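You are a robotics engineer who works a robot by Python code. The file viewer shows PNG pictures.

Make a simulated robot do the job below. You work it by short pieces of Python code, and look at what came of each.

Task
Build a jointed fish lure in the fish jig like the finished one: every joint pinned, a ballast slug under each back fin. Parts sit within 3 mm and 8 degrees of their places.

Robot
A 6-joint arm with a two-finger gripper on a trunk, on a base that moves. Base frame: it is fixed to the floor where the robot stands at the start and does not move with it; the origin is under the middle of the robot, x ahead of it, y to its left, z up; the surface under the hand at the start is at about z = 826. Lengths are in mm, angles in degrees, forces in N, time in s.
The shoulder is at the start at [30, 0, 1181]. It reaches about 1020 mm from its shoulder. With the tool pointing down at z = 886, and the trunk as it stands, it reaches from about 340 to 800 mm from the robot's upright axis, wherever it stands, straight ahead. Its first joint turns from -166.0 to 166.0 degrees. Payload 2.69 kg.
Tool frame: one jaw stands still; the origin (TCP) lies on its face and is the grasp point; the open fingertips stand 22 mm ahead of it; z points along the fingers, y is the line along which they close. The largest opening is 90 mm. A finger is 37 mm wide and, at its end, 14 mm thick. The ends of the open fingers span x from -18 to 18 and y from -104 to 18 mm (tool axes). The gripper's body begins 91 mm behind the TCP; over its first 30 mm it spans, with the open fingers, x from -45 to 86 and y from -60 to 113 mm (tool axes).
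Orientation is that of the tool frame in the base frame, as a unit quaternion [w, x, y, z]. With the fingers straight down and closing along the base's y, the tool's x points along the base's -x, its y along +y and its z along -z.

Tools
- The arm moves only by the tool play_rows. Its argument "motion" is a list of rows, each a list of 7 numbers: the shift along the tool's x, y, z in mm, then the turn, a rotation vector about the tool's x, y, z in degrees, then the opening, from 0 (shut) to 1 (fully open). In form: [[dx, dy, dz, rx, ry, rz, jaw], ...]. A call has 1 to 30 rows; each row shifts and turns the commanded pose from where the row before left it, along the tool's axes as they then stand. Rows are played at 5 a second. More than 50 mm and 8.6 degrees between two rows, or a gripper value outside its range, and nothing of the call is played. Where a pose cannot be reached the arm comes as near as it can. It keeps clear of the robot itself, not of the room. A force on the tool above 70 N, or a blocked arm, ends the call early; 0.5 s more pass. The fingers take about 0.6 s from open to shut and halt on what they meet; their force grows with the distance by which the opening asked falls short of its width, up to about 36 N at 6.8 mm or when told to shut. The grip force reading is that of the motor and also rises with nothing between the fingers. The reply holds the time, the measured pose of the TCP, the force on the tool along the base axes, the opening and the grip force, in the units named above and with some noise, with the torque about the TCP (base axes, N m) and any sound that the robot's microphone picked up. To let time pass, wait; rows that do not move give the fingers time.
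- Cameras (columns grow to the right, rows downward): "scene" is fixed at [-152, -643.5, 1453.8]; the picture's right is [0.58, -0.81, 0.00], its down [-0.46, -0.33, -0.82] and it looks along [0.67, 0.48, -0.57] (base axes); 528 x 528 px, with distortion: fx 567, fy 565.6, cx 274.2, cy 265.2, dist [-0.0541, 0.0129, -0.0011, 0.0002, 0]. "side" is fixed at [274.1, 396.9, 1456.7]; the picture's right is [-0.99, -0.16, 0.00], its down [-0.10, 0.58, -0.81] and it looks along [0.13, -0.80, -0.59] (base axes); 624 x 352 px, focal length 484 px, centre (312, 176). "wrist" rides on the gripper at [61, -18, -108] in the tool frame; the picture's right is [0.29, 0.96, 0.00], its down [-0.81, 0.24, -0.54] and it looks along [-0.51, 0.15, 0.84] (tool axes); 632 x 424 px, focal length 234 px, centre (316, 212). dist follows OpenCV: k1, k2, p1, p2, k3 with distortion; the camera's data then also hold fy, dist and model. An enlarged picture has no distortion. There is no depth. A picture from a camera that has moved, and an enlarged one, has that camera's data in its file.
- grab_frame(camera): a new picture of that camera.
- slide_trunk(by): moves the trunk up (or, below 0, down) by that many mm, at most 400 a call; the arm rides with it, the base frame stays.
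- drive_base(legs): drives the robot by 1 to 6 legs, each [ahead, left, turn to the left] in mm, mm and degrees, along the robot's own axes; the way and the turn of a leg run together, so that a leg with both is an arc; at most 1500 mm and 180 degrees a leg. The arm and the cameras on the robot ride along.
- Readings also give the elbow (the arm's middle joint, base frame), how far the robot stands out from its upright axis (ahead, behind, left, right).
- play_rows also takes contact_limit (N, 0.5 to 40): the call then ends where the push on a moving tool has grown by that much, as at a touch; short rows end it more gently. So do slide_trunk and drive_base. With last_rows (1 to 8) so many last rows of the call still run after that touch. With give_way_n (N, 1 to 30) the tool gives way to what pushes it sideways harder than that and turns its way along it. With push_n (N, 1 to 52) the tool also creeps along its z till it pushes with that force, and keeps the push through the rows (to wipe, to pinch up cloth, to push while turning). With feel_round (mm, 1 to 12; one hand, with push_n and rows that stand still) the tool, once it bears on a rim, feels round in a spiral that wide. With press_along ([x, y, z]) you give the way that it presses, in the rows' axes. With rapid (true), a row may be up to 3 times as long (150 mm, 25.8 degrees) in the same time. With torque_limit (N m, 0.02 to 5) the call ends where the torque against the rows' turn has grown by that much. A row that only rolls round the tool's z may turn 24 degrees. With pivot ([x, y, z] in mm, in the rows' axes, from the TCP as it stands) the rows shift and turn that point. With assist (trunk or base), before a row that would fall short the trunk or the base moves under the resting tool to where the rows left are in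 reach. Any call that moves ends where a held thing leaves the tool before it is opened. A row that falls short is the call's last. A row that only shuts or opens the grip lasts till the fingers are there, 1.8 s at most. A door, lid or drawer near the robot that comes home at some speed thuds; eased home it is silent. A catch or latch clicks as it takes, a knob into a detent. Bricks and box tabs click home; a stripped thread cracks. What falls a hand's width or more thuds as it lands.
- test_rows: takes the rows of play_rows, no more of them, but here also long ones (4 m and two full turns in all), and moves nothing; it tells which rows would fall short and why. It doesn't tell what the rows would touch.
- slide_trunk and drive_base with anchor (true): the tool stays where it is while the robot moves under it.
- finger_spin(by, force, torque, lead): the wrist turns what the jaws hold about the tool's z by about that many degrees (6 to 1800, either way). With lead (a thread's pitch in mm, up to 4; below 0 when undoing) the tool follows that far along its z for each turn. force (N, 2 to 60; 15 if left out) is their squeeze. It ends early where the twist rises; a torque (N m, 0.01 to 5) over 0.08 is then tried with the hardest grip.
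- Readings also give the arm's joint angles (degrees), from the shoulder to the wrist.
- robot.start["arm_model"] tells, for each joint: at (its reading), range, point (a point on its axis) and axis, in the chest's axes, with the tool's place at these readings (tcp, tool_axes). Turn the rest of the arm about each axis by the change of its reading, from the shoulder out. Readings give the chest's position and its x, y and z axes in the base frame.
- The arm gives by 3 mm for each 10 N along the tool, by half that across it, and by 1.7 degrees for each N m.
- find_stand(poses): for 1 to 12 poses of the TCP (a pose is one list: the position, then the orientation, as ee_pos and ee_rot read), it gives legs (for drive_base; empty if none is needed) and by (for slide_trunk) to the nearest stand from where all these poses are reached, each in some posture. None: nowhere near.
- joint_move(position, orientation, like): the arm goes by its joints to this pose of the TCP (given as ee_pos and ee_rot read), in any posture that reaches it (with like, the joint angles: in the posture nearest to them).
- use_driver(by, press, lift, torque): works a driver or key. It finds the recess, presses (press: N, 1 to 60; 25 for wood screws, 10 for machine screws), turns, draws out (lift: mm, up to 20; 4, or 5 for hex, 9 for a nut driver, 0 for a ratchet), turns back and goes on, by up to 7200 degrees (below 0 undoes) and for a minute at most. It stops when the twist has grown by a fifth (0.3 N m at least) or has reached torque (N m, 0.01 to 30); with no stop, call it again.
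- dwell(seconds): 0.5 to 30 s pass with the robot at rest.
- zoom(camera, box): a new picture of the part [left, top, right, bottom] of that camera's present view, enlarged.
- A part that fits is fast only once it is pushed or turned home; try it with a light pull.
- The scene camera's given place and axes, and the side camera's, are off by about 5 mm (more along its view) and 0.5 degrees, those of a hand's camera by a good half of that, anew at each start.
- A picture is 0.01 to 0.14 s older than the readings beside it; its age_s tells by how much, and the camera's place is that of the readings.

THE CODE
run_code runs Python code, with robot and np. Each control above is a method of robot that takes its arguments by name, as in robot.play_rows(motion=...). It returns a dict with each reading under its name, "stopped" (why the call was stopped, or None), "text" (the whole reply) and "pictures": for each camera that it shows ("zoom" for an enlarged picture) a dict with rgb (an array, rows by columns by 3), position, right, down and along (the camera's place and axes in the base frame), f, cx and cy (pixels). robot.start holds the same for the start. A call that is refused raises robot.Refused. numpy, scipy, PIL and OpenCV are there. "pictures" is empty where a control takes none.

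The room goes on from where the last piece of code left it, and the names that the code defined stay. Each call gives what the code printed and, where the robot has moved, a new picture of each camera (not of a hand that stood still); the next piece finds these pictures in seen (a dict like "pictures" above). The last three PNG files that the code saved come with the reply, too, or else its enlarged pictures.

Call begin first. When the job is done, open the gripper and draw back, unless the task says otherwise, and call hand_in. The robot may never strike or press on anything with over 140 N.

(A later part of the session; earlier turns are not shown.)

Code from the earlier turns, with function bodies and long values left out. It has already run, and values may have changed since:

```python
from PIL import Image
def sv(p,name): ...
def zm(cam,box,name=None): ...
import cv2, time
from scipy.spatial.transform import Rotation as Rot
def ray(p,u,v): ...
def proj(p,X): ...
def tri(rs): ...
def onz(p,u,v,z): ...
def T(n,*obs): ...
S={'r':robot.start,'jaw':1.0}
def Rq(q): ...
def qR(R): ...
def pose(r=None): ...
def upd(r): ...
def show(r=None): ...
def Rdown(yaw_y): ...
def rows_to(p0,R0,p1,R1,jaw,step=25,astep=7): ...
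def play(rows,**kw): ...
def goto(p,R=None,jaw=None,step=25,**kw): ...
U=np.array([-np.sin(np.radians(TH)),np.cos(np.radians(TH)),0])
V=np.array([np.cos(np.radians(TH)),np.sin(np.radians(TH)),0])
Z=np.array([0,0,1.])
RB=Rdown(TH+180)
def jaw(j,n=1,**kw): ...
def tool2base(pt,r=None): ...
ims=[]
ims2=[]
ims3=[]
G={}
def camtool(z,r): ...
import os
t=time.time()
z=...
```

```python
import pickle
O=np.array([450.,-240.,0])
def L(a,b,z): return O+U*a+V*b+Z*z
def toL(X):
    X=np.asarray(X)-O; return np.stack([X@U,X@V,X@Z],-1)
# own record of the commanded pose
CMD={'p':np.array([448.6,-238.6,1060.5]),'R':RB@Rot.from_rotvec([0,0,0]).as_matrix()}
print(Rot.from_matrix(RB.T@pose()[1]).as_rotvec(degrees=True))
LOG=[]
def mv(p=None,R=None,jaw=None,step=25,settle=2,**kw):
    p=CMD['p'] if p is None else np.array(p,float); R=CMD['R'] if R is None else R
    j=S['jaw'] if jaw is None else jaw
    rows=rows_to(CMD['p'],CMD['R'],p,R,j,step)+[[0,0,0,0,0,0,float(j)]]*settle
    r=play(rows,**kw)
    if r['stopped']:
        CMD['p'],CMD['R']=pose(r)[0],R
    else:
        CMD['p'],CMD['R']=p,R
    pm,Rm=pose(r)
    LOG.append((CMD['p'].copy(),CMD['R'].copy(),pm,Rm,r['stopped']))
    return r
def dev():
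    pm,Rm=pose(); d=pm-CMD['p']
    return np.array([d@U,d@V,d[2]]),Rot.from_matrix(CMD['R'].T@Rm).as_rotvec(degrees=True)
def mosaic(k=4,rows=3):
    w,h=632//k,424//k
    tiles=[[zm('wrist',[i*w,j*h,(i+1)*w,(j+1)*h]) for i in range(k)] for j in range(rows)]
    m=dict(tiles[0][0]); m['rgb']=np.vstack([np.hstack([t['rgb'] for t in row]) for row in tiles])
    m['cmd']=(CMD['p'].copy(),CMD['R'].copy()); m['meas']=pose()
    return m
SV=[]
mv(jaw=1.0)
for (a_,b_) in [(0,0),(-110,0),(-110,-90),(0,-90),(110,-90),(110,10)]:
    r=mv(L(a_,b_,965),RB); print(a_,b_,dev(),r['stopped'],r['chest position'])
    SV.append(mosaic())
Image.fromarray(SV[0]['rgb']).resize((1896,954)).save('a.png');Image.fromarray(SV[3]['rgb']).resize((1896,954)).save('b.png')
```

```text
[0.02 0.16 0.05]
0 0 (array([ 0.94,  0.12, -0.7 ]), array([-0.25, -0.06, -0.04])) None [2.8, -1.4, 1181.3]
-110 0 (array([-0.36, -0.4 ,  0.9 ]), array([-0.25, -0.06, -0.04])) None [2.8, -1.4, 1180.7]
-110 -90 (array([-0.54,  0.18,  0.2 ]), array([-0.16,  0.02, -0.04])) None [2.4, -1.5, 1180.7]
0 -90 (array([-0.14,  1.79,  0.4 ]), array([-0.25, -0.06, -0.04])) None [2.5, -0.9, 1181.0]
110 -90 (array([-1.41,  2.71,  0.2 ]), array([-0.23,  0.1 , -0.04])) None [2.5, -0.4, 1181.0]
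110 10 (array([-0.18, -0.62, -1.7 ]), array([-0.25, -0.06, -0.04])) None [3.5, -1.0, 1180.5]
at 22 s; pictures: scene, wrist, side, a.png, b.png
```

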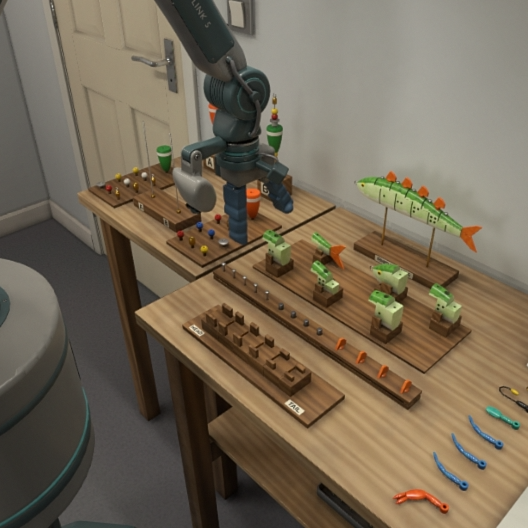

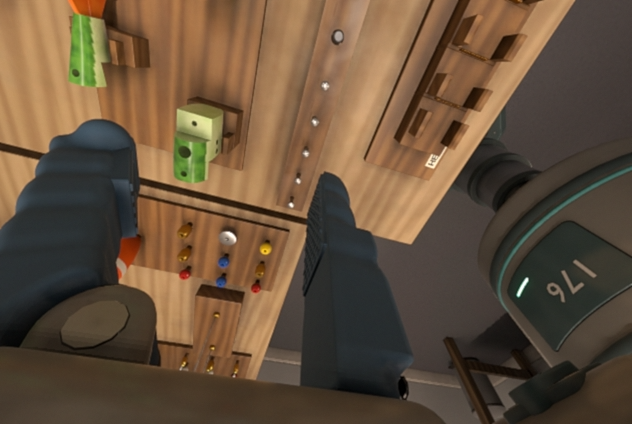

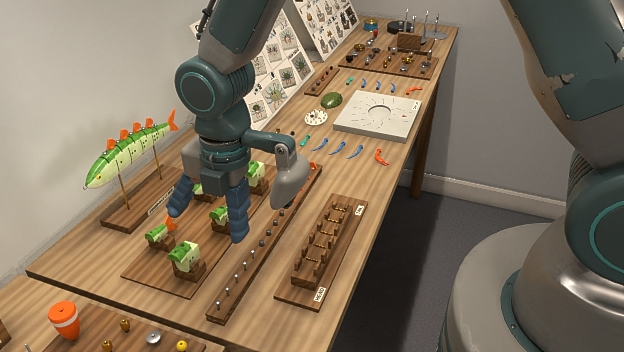

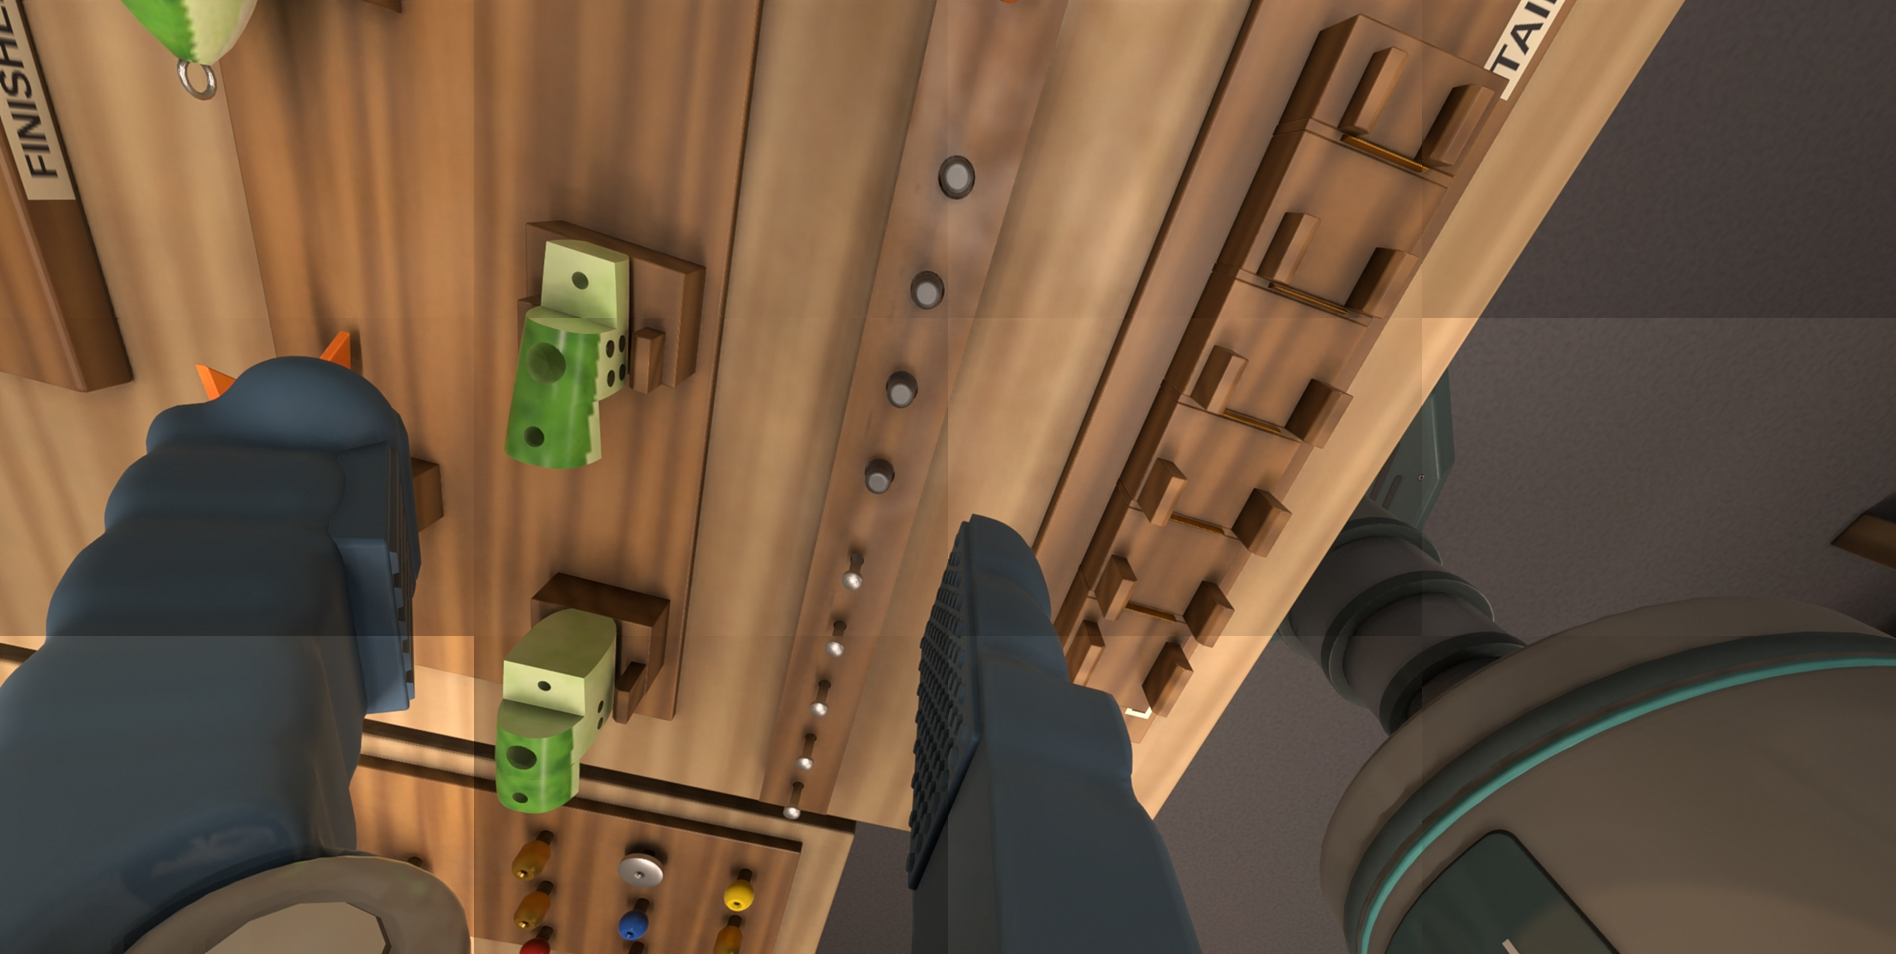

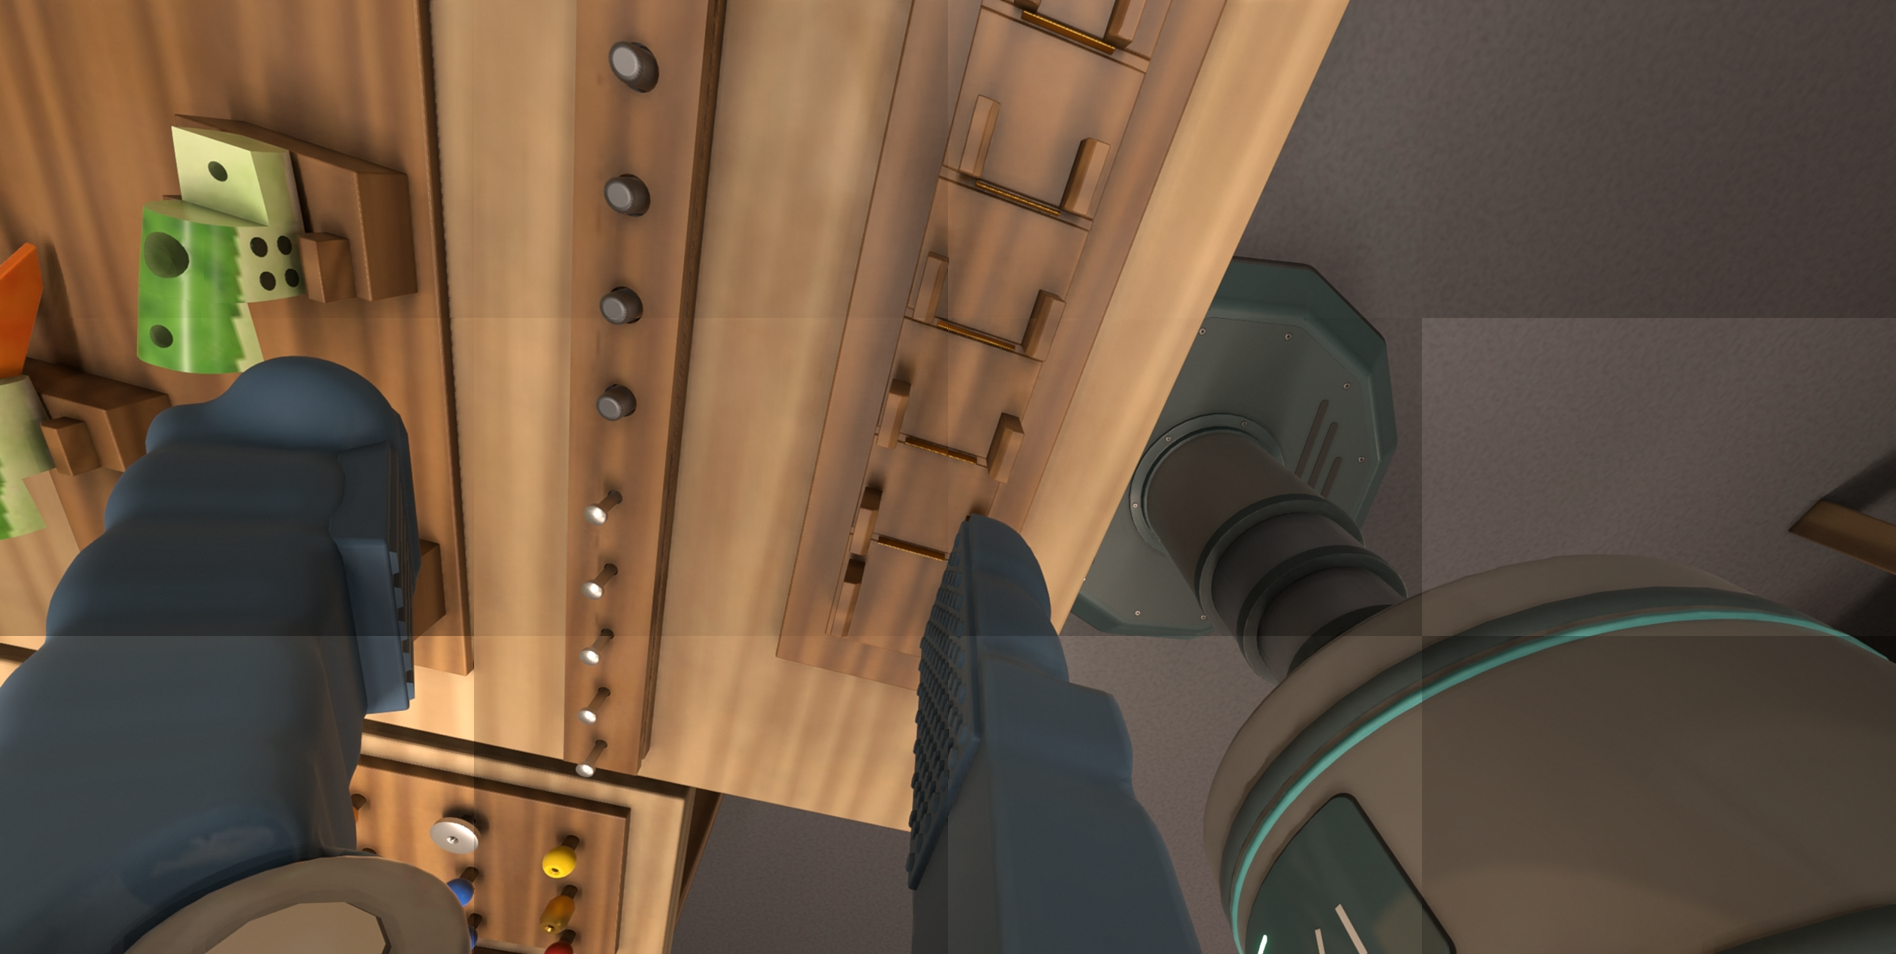

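```python
def Rt(R,rx=0,ry=0,rz=0): return R@Rot.from_rotvec([rx,ry,rz],degrees=True).as_matrix()
for (a_,b_,z_,R_) in [(130,110,975,RB),(20,120,975,RB),(-90,120,975,RB),(-170,60,975,RB),(-20,40,1000,Rt(RB,ry=20)),(0,20,980,Rt(RB,rz=45)),(0,20,980,Rt(RB,rz=90)),(-20,0,980,Rt(RB,rz=135)),(-20,0,980,Rt(RB,rz=180))]:
    r=mv(L(a_,b_,z_),R_); print(a_,b_,dev(),r['stopped'],r['chest position'],r['joint angles'])
    SV.append(mosaic())
Image.fromarray(SV[8]['rgb']).resize((1896,954)).save('a.png');Image.fromarray(SV[12]['rgb']).resize((1896,954)).save('b.png');Image.fromarray(SV[14]['rgb']).resize((1896,954)).save('c.png')
```

```text
130 110 (array([-0.21,  0.43, -0.7 ]), array([-0.25, -0.06, -0.04])) None [3.7, -1.2, 1180.9] [13.7, 39.6, 0.0, 98.8, 0.0, 41.7, -92.3]
20 120 (array([0.55, 0.11, 0.  ]), array([-0.25, -0.06, -0.04])) None [4.4, -1.7, 1181.1] [24.3, 42.0, 0.0, 93.6, 0.1, 44.4, -103.0]
-90 120 (array([0.68, 0.12, 0.3 ]), array([-0.25, -0.06, -0.04])) None [3.6, -3.1, 1180.5] [34.1, 45.8, 0.0, 85.9, 0.0, 48.3, -112.7]
-170 60 (array([-0.05,  1.22, -0.2 ]), array([-0.25, -0.06, -0.04])) None [4.0, -2.8, 1181.9] [43.2, 44.0, 0.0, 89.7, 0.0, 46.3, -121.8]
-20 40 (array([-2.1 , -0.35, -0.9 ]), array([0.09, 0.04, 0.15])) None [3.0, -1.6, 1180.5] [21.9, 32.3, 0.0, 111.3, -33.9, 37.3, -72.9]
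0 20 (array([0.62, 1.3 , 0.  ]), array([ 0.26,  0.32, -0.01])) None [2.8, -1.7, 1180.5] [29.0, 32.4, 0.0, 112.3, -0.5, 35.0, -62.1]
0 20 (array([-0.52, -0.31, -0.6 ]), array([ 0.14,  0.22, -0.04])) None [2.8, -1.8, 1180.5] [29.1, 32.4, 0.0, 112.3, -0.3, 35.3, -17.5]
-20 0 (array([-0.63, -1.14,  1.3 ]), array([ 0.1 , -0.05, -0.09])) None [2.6, -1.8, 1180.5] [32.0, 31.1, 0.0, 114.6, -0.2, 34.1, 24.5]
-20 0 (array([ 0.51, -0.05,  1.2 ]), array([ 0.15, -0.18,  0.21])) None [2.7, -1.8, 1180.5] [31.9, 31.2, 0.0, 114.6, -0.4, 34.2, 70.1]
at 38 s; pictures: scene, wrist, side, a.png, b.png, c.png
```

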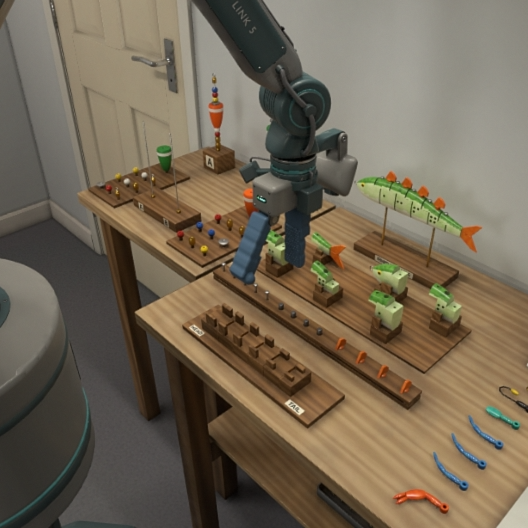

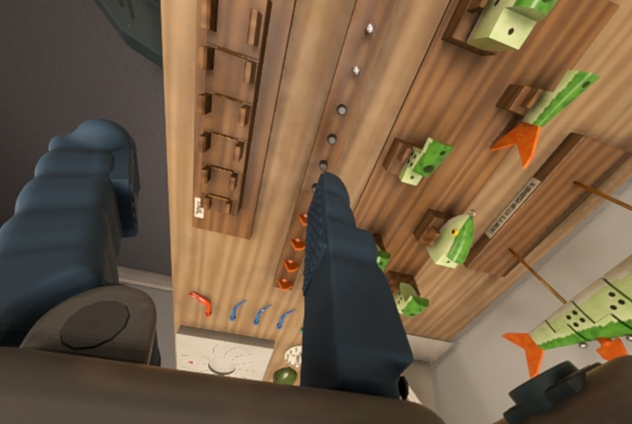

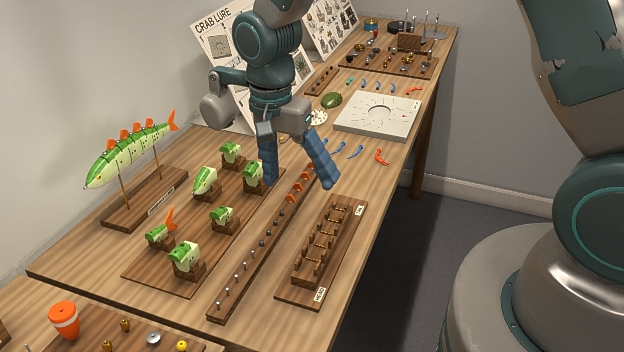

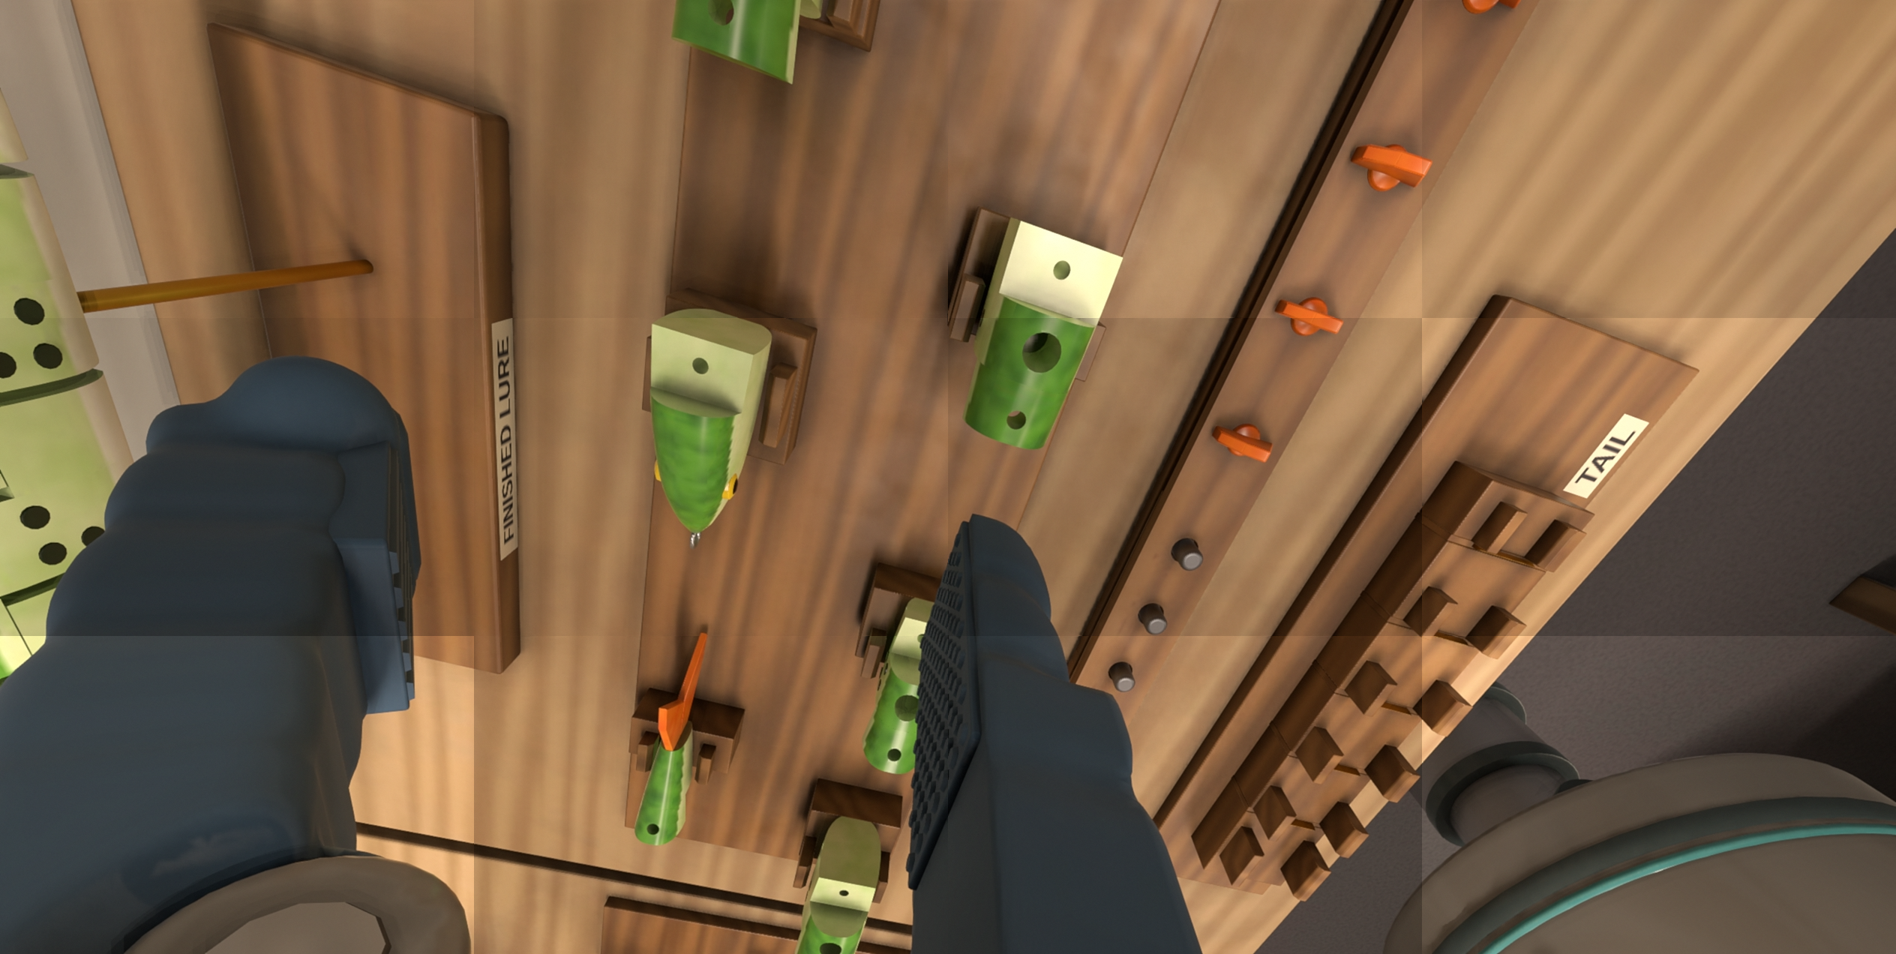

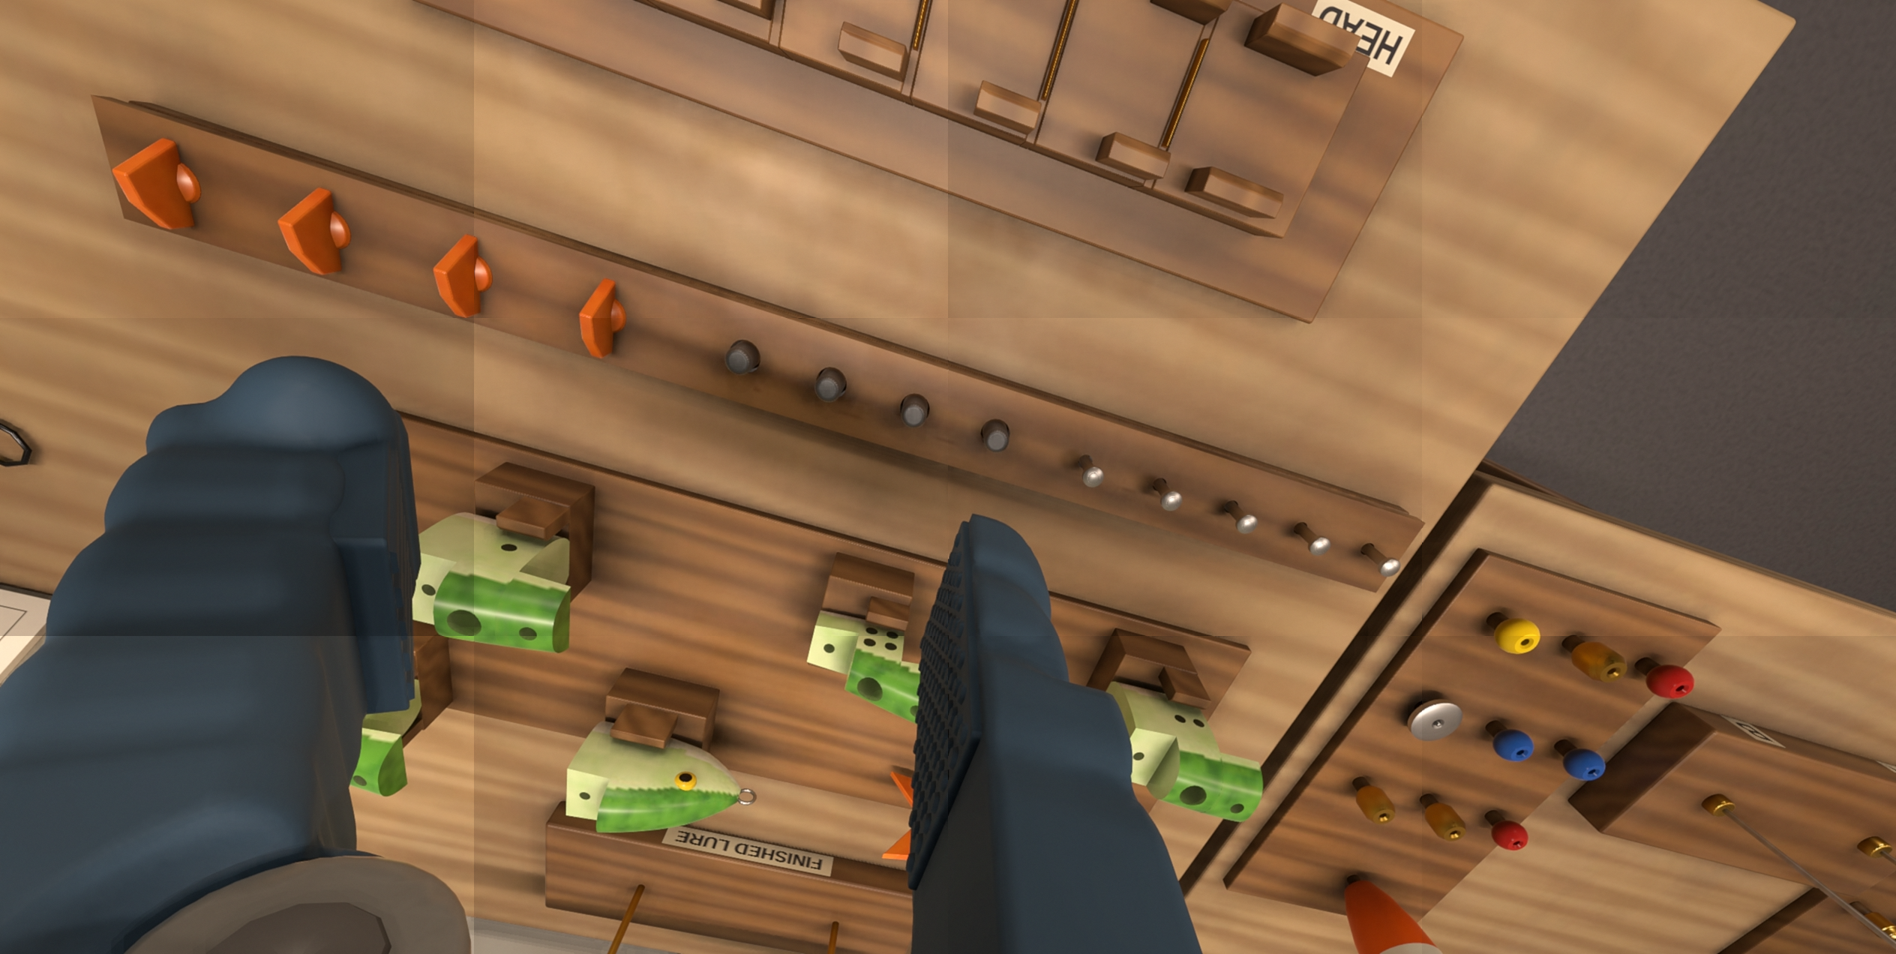

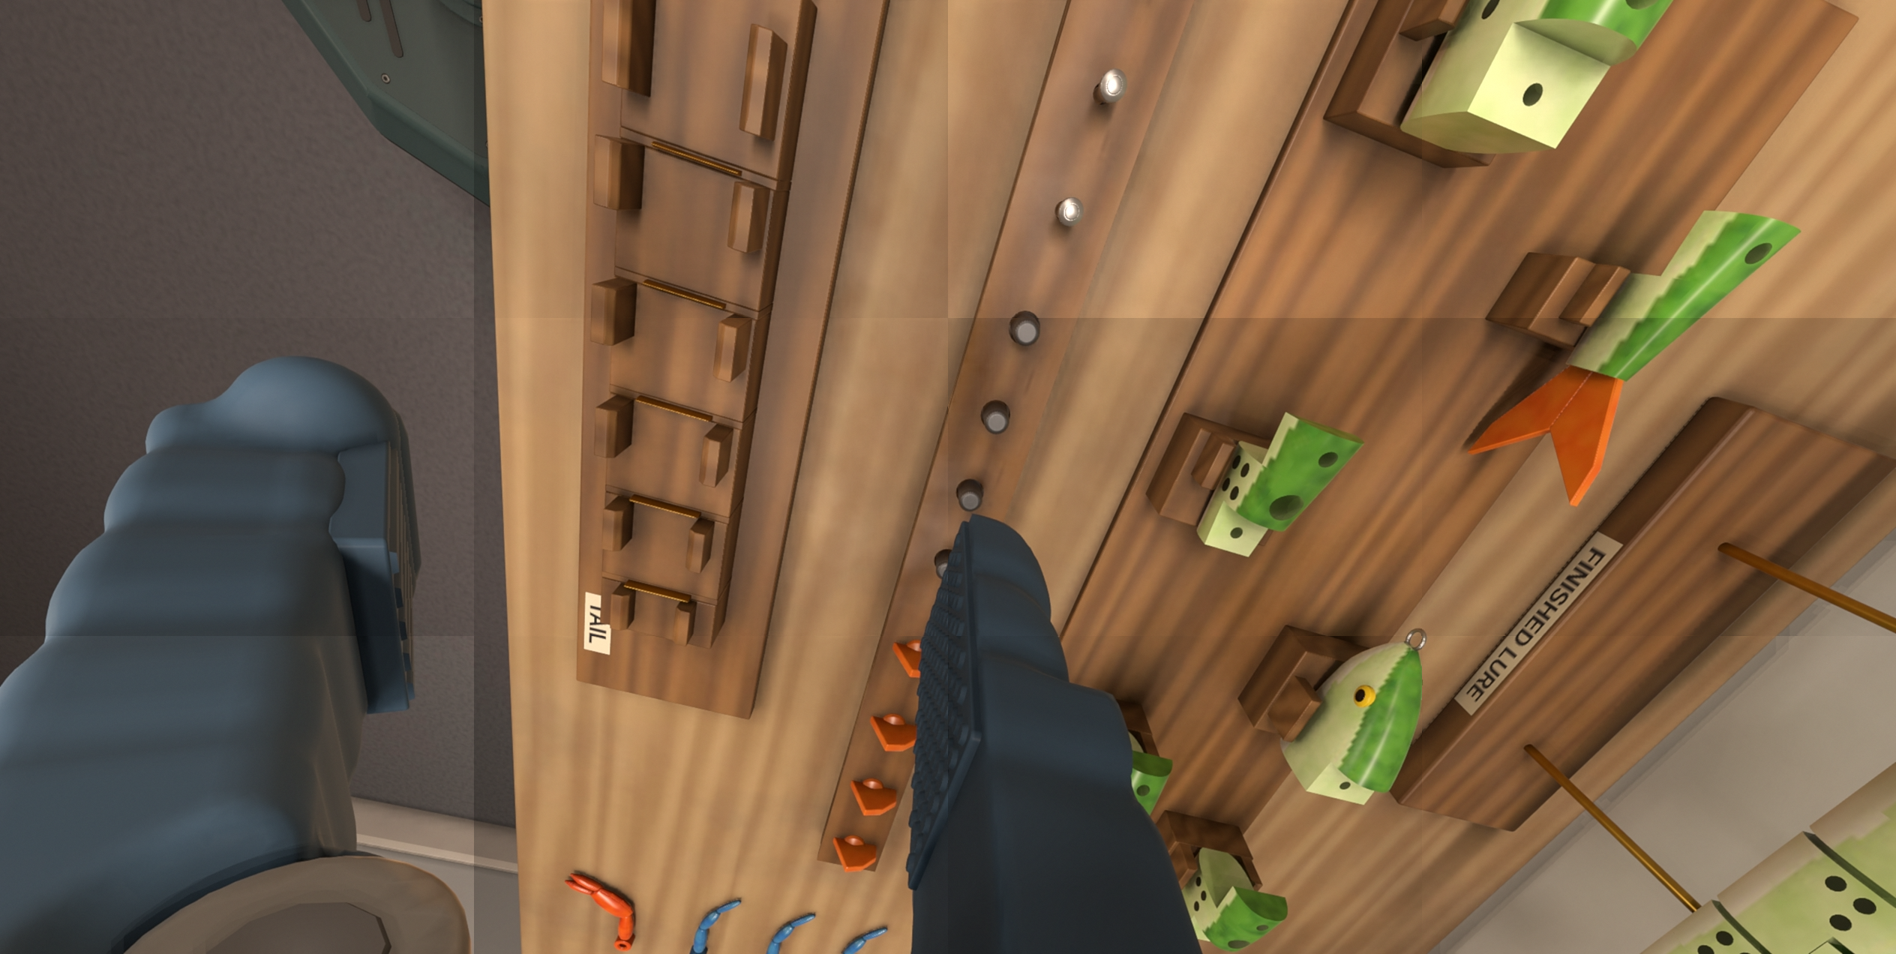

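```python
from scipy.optimize import least_squares
from scipy.sparse import lil_matrix
def gaincomp(rgb,tw=632,th=424):
    im=rgb.astype(np.float32); ny,nx=im.shape[0]//th,im.shape[1]//tw
    if nx*ny==1: return rgb
    g=np.log(im.mean(2)+3); A=[];b=[]
    for j in range(ny):
        for i in range(nx):
            if i+1<nx:
                d=np.median(g[j*th:(j+1)*th,(i+1)*tw]-g[j*th:(j+1)*th,(i+1)*tw-1]); r=np.zeros(nx*ny); r[j*nx+i]=1;r[j*nx+i+1]=-1;A.append(r);b.append(d)
            if j+1<ny:
                d=np.median(g[(j+1)*th,i*tw:(i+1)*tw]-g[(j+1)*th-1,i*tw:(i+1)*tw]); r=np.zeros(nx*ny); r[j*nx+i]=1;r[(j+1)*nx+i]=-1;A.append(r);b.append(d)
    r=np.zeros(nx*ny); r[:nx]=1; A.append(r);b.append(0)
    k=np.exp(np.linalg.lstsq(np.array(A),np.array(b),rcond=None)[0])
    for j in range(ny):
        for i in range(nx): im[j*th:(j+1)*th,i*tw:(i+1)*tw]*=k[j*nx+i]
    return np.clip(im,0,255).astype(np.uint8)
# nominal hand-eye from all views
ct=[];cR=[]
for m in SV:
    p,R=m['meas']; ct.append(R.T@(m['position']-p)); cR.append(R.T@np.stack([m['right'],m['down'],m['along']],1))
HE_t0=np.mean(ct,0); HE_R0=Rot.from_matrix(np.array(cR)).mean().as_matrix()
print(HE_t0,np.std(ct,0)); print(np.round(HE_R0,4).tolist()); print(SV[0]['f'],SV[0]['cx'],SV[0]['cy'])
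MASK=np.full((1272,2528),255,np.uint8)
for poly in ([(0,660),(35,590),(95,480),(135,400),(230,360),(300,342),(380,370),(425,440),(432,580),(425,720),(375,730),(375,850),(480,900),(480,954),(0,954)],
             [(965,500),(1010,510),(1060,590),(1085,672),(1140,700),(1150,790),(1215,954),(895,954),(895,860),(910,640)]):
    cv2.fillPoly(MASK,[(np.array(poly)*4/3).astype(np.int32)],0)
for m in SV:
    m['rgb']=gaincomp(m['rgb']); m['g']=cv2.cvtColor(m['rgb'],cv2.COLOR_RGB2GRAY).astype(np.float32)
    p,R=m['cmd']; m['C']=p+R@HE_t0; m['Rc']=R@HE_R0
def P(m,X):
    c=(np.asarray(X)-m['C'])@m['Rc']
    return np.stack([m['cx']-0.5+m['f']*c[...,0]/c[...,2],m['cy']-0.5+m['f']*c[...,1]/c[...,2]],-1)
def RAY(m,uv):
    uv=np.asarray(uv,float); d=np.stack([(uv[...,0]+0.5-m['cx'])/m['f'],(uv[...,1]+0.5-m['cy'])/m['f'],np.ones(uv.shape[:-1])],-1)@m['Rc'].T
    return d/np.linalg.norm(d,axis=-1,keepdims=True)
def ONZ(m,uv,z):
    d=RAY(m,uv); return m['C']+d*((z-m['C'][2])/d[...,2:3])
def ortho(m,a0,a1,b0,b1,z,res,key='rgb',interp=cv2.INTER_LINEAR):
    # columns: a falling (head at left), rows: b falling (robot at bottom)
    aa=np.arange(a1,a0-1e-6,-res);bb=np.arange(b1,b0-1e-6,-res)
    X=O+aa[None,:,None]*U+bb[:,None,None]*V+Z*z
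    uv=P(m,X).astype(np.float32)
    src=m[key] if isinstance(key,str) else key
    return cv2.remap(src,uv[...,0],uv[...,1],interp)
sift=cv2.SIFT_create(contrastThreshold=0.012,edgeThreshold=8)
FE=[]
for m in SV:
    o=ortho(m,-290,260,-150,330,838,0.3,'g'); mk=cv2.erode(ortho(m,-290,260,-150,330,838,0.3,MASK),np.ones((15,15),np.uint8))
    k,d=sift.detectAndCompute(np.clip(o,0,255).astype(np.uint8),(mk>250).astype(np.uint8)*255)
    xy=np.array([q.pt for q in k]); X=O+(260-0.3*xy[:,0:1])*U+(330-0.3*xy[:,1:2])*V+Z*838
    FE.append((P(m,X),d,X,np.array([q.size for q in k])))
print([len(f[0]) for f in FE])
```

```text
[  61.76  -18.56 -107.21] [1.07 0.74 0.82]
[[0.2877, -0.8085, -0.5134], [0.9577, 0.2434, 0.1534], [0.0009, -0.5359, 0.8443]]
936.6 1264.0 848.0
[1224, 1222, 1160, 962, 743, 993, 949, 1506, 1722, 1379, 1812, 1382, 1855, 1861, 1818]
at 38 s; pictures: none, as the robot has not moved
```

```python
def tri2(C1,d1,C2,d2):
    w=C1-C2; b=(d1*d2).sum(-1); d=(d1*w).sum(-1); e=(d2*w).sum(-1); den=1-b*b+1e-12
    s=(b*e-d)/den; t=(e-b*d)/den
    X1=C1+d1*s[...,None]; X2=C2+d2*t[...,None]
    return (X1+X2)/2,np.linalg.norm(X1-X2,axis=-1)
def match_all(tol):
    par={}
    def find(x):
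        while par.setdefault(x,x)!=x: x=par[x]
        return x
    cnt=np.zeros((len(SV),len(SV)),int)
    for i in range(len(SV)):
        for j in range(i+1,len(SV)):
            di=RAY(SV[i],FE[i][0]);dj=RAY(SV[j],FE[j][0])
            Xi=FE[i][2];Xj=FE[j][2]
            near=np.linalg.norm(Xi[:,None,:2]-Xj[None,:,:2],axis=-1)<40
            D=np.sqrt(np.maximum((FE[i][1]**2).sum(1)[:,None]+(FE[j][1]**2).sum(1)[None]-2*FE[i][1]@FE[j][1].T,0)); D[~near]=1e4
            o=np.argsort(D,1)[:,:2]; ii=np.arange(len(D))
            ok=(D[ii,o[:,0]]<0.7*D[ii,o[:,1]])&(D[ii,o[:,0]]<200)&(D.argmin(0)[o[:,0]]==ii)&(FE[i][3]<25)
            I=ii[ok];J=o[ok,0]
            X,e=tri2(SV[i]['C'],di[I],SV[j]['C'],dj[J])
            g=(e<tol)&(X[:,2]>815)&(X[:,2]<915)
            cnt[i,j]=g.sum()
            for a_,b_ in zip(I[g],J[g]): par[find((i,a_))]=find((j,b_))
    tr={}
    for x in list(par): tr.setdefault(find(x),[]).append(x)
    return [t for t in tr.values() if len(t)>=3 and len({v for v,_ in t})==len(t)],cnt
def BA(tracks,views,he,sp=0.5,sr=0.1,px=0.7,nfev=60):
    # tracks: list of [(view,uv)]
    nv=len(views);X0=np.array([tri([(views[v]['C'],RAY(views[v],uv)) for v,uv in t])[0] for t in tracks])
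    vi=np.array([v for t in tracks for v,_ in t]);pi=np.array([k for k,t in enumerate(tracks) for _ in t]);uv=np.array([q for t in tracks for _,q in t])
    Pc=np.array([m['cmd'][0] for m in views]);Rc=np.array([m['cmd'][1] for m in views])
    Pm=np.array([m['meas'][0] for m in views]);Rm=np.array([m['meas'][1] for m in views])
    F=np.array([m['f'] for m in views])[vi];CX=np.array([[m['cx'],m['cy']] for m in views])[vi]-0.5
    def unpack(x):
        ht=he[0]+x[:3];hR=he[1]@Rot.from_rotvec(x[3:6],degrees=True).as_matrix()
        d=x[6:6+6*nv].reshape(nv,6); p=Pc+d[:,:3];R=Rc@Rot.from_rotvec(d[:,3:],degrees=True).as_matrix()
        return ht,hR,p,R,x[6+6*nv:].reshape(-1,3),d
    def res(x):
        ht,hR,p,R,X,d=unpack(x); C=p+R@ht;RR=R@hR
        c=np.einsum('ni,nij->nj',X[pi]-C[vi],RR[vi]); e=(CX+F[:,None]*c[:,:2]/c[:,2:]-uv)/px
        n=np.linalg.norm(e,axis=1,keepdims=True)+1e-9; e=e*np.sqrt(np.log1p(n**2/2)*2)/n
        return np.concatenate([e.ravel(),np.hstack([(p-Pm)/0.8,Rot.from_matrix(Rm.transpose(0,2,1)@R).as_rotvec(degrees=True)/0.12]).ravel(),x[:3]/3,x[3:6]/0.3])
    x=np.concatenate([np.zeros(6+6*nv),X0.ravel()])
    n=len(x);no=len(vi)
    # Gauss-Newton with sparse finite differences
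    from scipy.sparse import csr_matrix, identity
    from scipy.sparse.linalg import spsolve
    def jac(x,r0):
        rows=[];cols=[];vals=[];h=1e-4
        oi=np.repeat(np.arange(no),2)
        for k in range(6):
            y=x.copy();y[k]+=h;d=(res(y)-r0)/h;nz=np.nonzero(d)[0];rows+=[nz];cols+=[np.full(len(nz),k)];vals+=[d[nz]]
        for k in range(6):
            y=x.copy();y[6+k:6+6*nv:6]+=h;d=(res(y)-r0)/h
            rows+=[np.arange(2*no+6*nv)];cols+=[6+6*np.concatenate([vi[oi],np.repeat(np.arange(nv),6)])+k];vals+=[d[:2*no+6*nv]]
        for k in range(3):
            y=x.copy();y[6+6*nv+k::3]+=h;d=(res(y)-r0)/h
            rows+=[np.arange(2*no)];cols+=[6+6*nv+3*pi[oi]+k];vals+=[d[:2*no]]
        return csr_matrix((np.concatenate(vals),(np.concatenate(rows),np.concatenate(cols))),shape=(len(r0),n))
    lam=1e-3;r0=res(x)
    for it in range(nfev):
        J=jac(x,r0);H=(J.T@J).tocsc();g=J.T@r0
        for _ in range(8):
            from scipy.sparse import diags
            dx=-spsolve(H+lam*diags(H.diagonal()+1e-6),g);r1=res(x+dx)
            if r1@r1<r0@r0: break
            lam*=6
        else: break
        imp=r0@r0-r1@r1;x=x+dx;r0=r1;lam=max(lam/5,1e-9)
        if imp<1e-3: break
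    ht,hR,p,R,X,d=unpack(x)
    for k,m in enumerate(views): m['p'],m['R']=p[k],R[k];m['C']=p[k]+R[k]@ht;m['Rc']=R[k]@hR
    err=np.array([np.linalg.norm(P(views[v],X[k])-q) for v,k,q in zip(vi,pi,uv)])
    return (ht,hR),X,err,pi,d,x[:6]
t=time.time()
trk,cnt=match_all(6.0); print(len(trk),time.time()-t); print(cnt.sum(0)+cnt.sum(1))
tracks=[[(v,FE[v][0][k]) for v,k in t_] for t_ in trk]
HE,X,err,pi,d,dh=BA(tracks,SV,(HE_t0,HE_R0),px=3)
print(dh,np.percentile(err,[25,50,75,90]))
trk,cnt=match_all(1.0); tracks=[[(v,FE[v][0][k]) for v,k in t_] for t_ in trk]
HE,X,err,pi,d,dh=BA(tracks,SV,(HE_t0,HE_R0),px=0.7)
print(len(trk),dh,HE[0],np.percentile(err,[25,50,75,90]),time.time()-t)
print(np.hstack([d[:,:3]@np.stack([U,V,Z],1),d[:,3:]]))
print(np.histogram(X[:,2],np.arange(820,860,1.0))[0])
```

```text
398 12.766179084777832
[481 454 353 140 114 205 218 337 424 357 481 521 438 580 419]
[ 5.61  0.61 -2.14  0.32  0.03 -0.01] [0.2  0.44 0.98 2.13]
421 [ 5.6   0.51 -2.38  0.32  0.08 -0.05] [  67.36  -18.05 -109.59] [0.14 0.29 0.64 1.81] 33.57095694541931
[[ 0.8  -0.23 -0.79 -0.25 -0.05 -0.02]
 [-0.12  0.13  0.85 -0.22 -0.05 -0.04]
 [-0.65 -0.08  0.29 -0.17 -0.04 -0.01]
 [-0.23  1.89  0.5  -0.27  0.02 -0.05]
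 [-1.2   1.47 -0.08 -0.22  0.08 -0.02]
 [-0.73  0.11 -1.66 -0.26 -0.02 -0.02]
 [-0.13  0.52 -0.17 -0.27 -0.01 -0.07]
 [ 0.13  0.22  0.51 -0.21 -0.12 -0.07]
 [ 0.97  0.12 -0.02 -0.21 -0.07 -0.04]
 [ 0.7   1.11  0.01 -0.19 -0.03 -0.04]
 [-1.55  0.72 -0.8   0.04  0.1   0.14]
 [-0.34  0.48 -0.12  0.23  0.23  0.08]
 [-0.2  -0.29 -0.15  0.12  0.2  -0.1 ]
 [-0.34 -0.5   0.84  0.16 -0.04 -0.11]
 [ 0.39 -0.37  0.62  0.22 -0.2   0.22]]
[ 1  2  3  5 13 21 22 10 59 22  9  1  3  1  1  4  8  1  2  2  2  0  1  0  2  5  6  5  2  2 25 14  8  3  1  2  1  0  1]
at 38 s; pictures: none, as the robot has not moved
```

```python
# keep good map points
pe=np.array([np.max(err[pi==k]) for k in range(len(X))]); pmed=np.array([np.median(err[pi==k]) for k in range(len(X))])
good=np.nonzero(pmed<0.8)[0]
MAPX=[];MAPD=[];MAPI=[]
for k in good:
    e=err[pi==k]
    for (v,i),ee in zip(trk[k],e):
        if ee<1.2: MAPX.append(X[k]);MAPD.append(FE[v][1][i]);MAPI.append(k)
MAPX=np.array(MAPX);MAPD=np.array(MAPD);MAPI=np.array(MAPI); print(len(good),len(MAPX))
def prep(m):
    m['rgb']=gaincomp(m['rgb']); m['g']=cv2.cvtColor(m['rgb'],cv2.COLOR_RGB2GRAY).astype(np.float32)
    p,R=m['meas']; m['p'],m['R']=p,R; m['C']=p+R@HE[0]; m['Rc']=R@HE[1]; return m
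def feats(m):
    mk=cv2.erode(ortho(m,-290,260,-150,330,838,0.3,MASK[:m['g'].shape[0]]),np.ones((15,15),np.uint8))
    o=ortho(m,-290,260,-150,330,838,0.3,'g')
    k,d=sift.detectAndCompute(np.clip(o,0,255).astype(np.uint8),(mk>250).astype(np.uint8)*255)
    xy=np.array([q.pt for q in k]); X=O+(260-0.3*xy[:,0:1])*U+(330-0.3*xy[:,1:2])*V+Z*838
    return P(m,X),d,X,np.array([q.size for q in k])
def setpose(m,p,R): m['p'],m['R']=p,R; m['C']=p+R@HE[0]; m['Rc']=R@HE[1]
def pnp(m,Xw,uv,px=0.5):
    p0,R0=m['meas']
    def res(x,s):
        setpose(m,p0+x[:3],R0@Rot.from_rotvec(x[3:],degrees=True).as_matrix())
        e=(P(m,Xw)-uv)/s; n=np.linalg.norm(e,axis=1,keepdims=True)+1e-9; e=e*np.sqrt(np.log1p(n**2/2)*2)/n
        return np.concatenate([e.ravel(),x[:3]/0.7,x[3:]/0.1])
    x=np.zeros(6)
    for s in (6,2,px): o=least_squares(res,x,args=(s,)); x=o.x
    res(x,px); e=np.linalg.norm(P(m,Xw)-uv,axis=1)
    m['sd']=np.sqrt(np.diag(np.linalg.inv(o.jac.T@o.jac))); m['nin']=int((e<1.2).sum()); m['n']=len(e); m['emed']=float(np.median(e))
    return e
def localize(m):
    uv,d,_,sz=m['fe']=feats(m); q=P(m,MAPX)
    D=np.sqrt(np.maximum((d**2).sum(1)[:,None]+(MAPD**2).sum(1)[None]-2*d@MAPD.T,0))
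    D[np.linalg.norm(uv[:,None]-q[None],axis=-1)>22]=1e4
    j=D.argmin(1); dd=D[np.arange(len(D)),j]; best={}
    for i in np.nonzero(dd<190)[0]:
        k=MAPI[j[i]]
        if k not in best or dd[i]<dd[best[k]]: best[k]=i
    I=np.array(list(best.values()),int)
    m['obs']=(MAPX[j[I]],uv[I])
    pnp(m,MAPX[j[I]],uv[I]); return m
UVZ=np.stack([U,V,Z],1)
def look(rows=2,pr=True):
    m=localize(prep(mosaic(rows=rows)))
    if pr: print('true',toL(m['p']),'rot',Rot.from_matrix(m['cmd'][1].T@m['R']).as_rotvec(degrees=True),'| true-cmd',(m['p']-m['cmd'][0])@UVZ,'true-read',(m['p']-m['meas'][0])@UVZ,'n',m['nin'],m['n'],'sd',m['sd'][:3])
    return m
mv(L(0,-70,950),RB)
TS=[look(),look()]
for dd in [(0,0,0),(0.5,0,0),(0.5,0,0),(0,0.5,0),(0,0,-2),(0,0,-2)]:
    mv(CMD['p']+UVZ@np.array(dd,float)); TS.append(look())
```

```text
340 1306
true [ -0.43 -70.28 948.4 ] rot [ 0.07  0.21 -0.04] | true-cmd [-0.43 -0.28 -1.6 ] true-read [ 0.05 -0.09 -1.4 ] n 9 17 sd [0.12 0.13 0.15]
true [ -0.41 -70.29 948.33] rot [ 0.08  0.19 -0.03] | true-cmd [-0.41 -0.29 -1.67] true-read [ 0.08 -0.1  -1.47] n 10 16 sd [0.11 0.13 0.15]
true [ -0.32 -70.29 948.37] rot [0.08 0.29 0.11] | true-cmd [-0.32 -0.29 -1.63] true-read [ 0.22 -0.32 -1.33] n 14 18 sd [0.1  0.13 0.15]
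true [  0.33 -70.62 947.95] rot [0.09 0.23 0.12] | true-cmd [-0.17 -0.62 -2.05] true-read [0.44 0.77 0.05] n 11 14 sd [0.12 0.13 0.15]
true [  1.16 -71.   947.72] rot [0.09 0.3  0.15] | true-cmd [ 0.16 -1.   -2.28] true-read [-0.71 -0.34  0.32] n 10 18 sd [0.11 0.13 0.15]
true [  0.65 -70.19 948.12] rot [0.12 0.26 0.06] | true-cmd [-0.35 -0.69 -1.88] true-read [ 1.37  0.15 -0.58] n 14 18 sd [0.1  0.13 0.14]
true [  0.69 -69.4  946.17] rot [0.08 0.21 0.11] | true-cmd [-0.31  0.1  -1.83] true-read [ 0.98 -0.19  0.77] n 12 16 sd [0.11 0.12 0.15]
true [  0.54 -68.75 945.02] rot [0.04 0.18 0.1 ] | true-cmd [-0.46  0.75 -0.98] true-read [ 1.3  -0.25 -1.08] n 10 17 sd [0.11 0.12 0.17]
at 48 s; pictures: scene, wrist, side, 318_zoom.png, 319_zoom.png, 320_zoom.png
```

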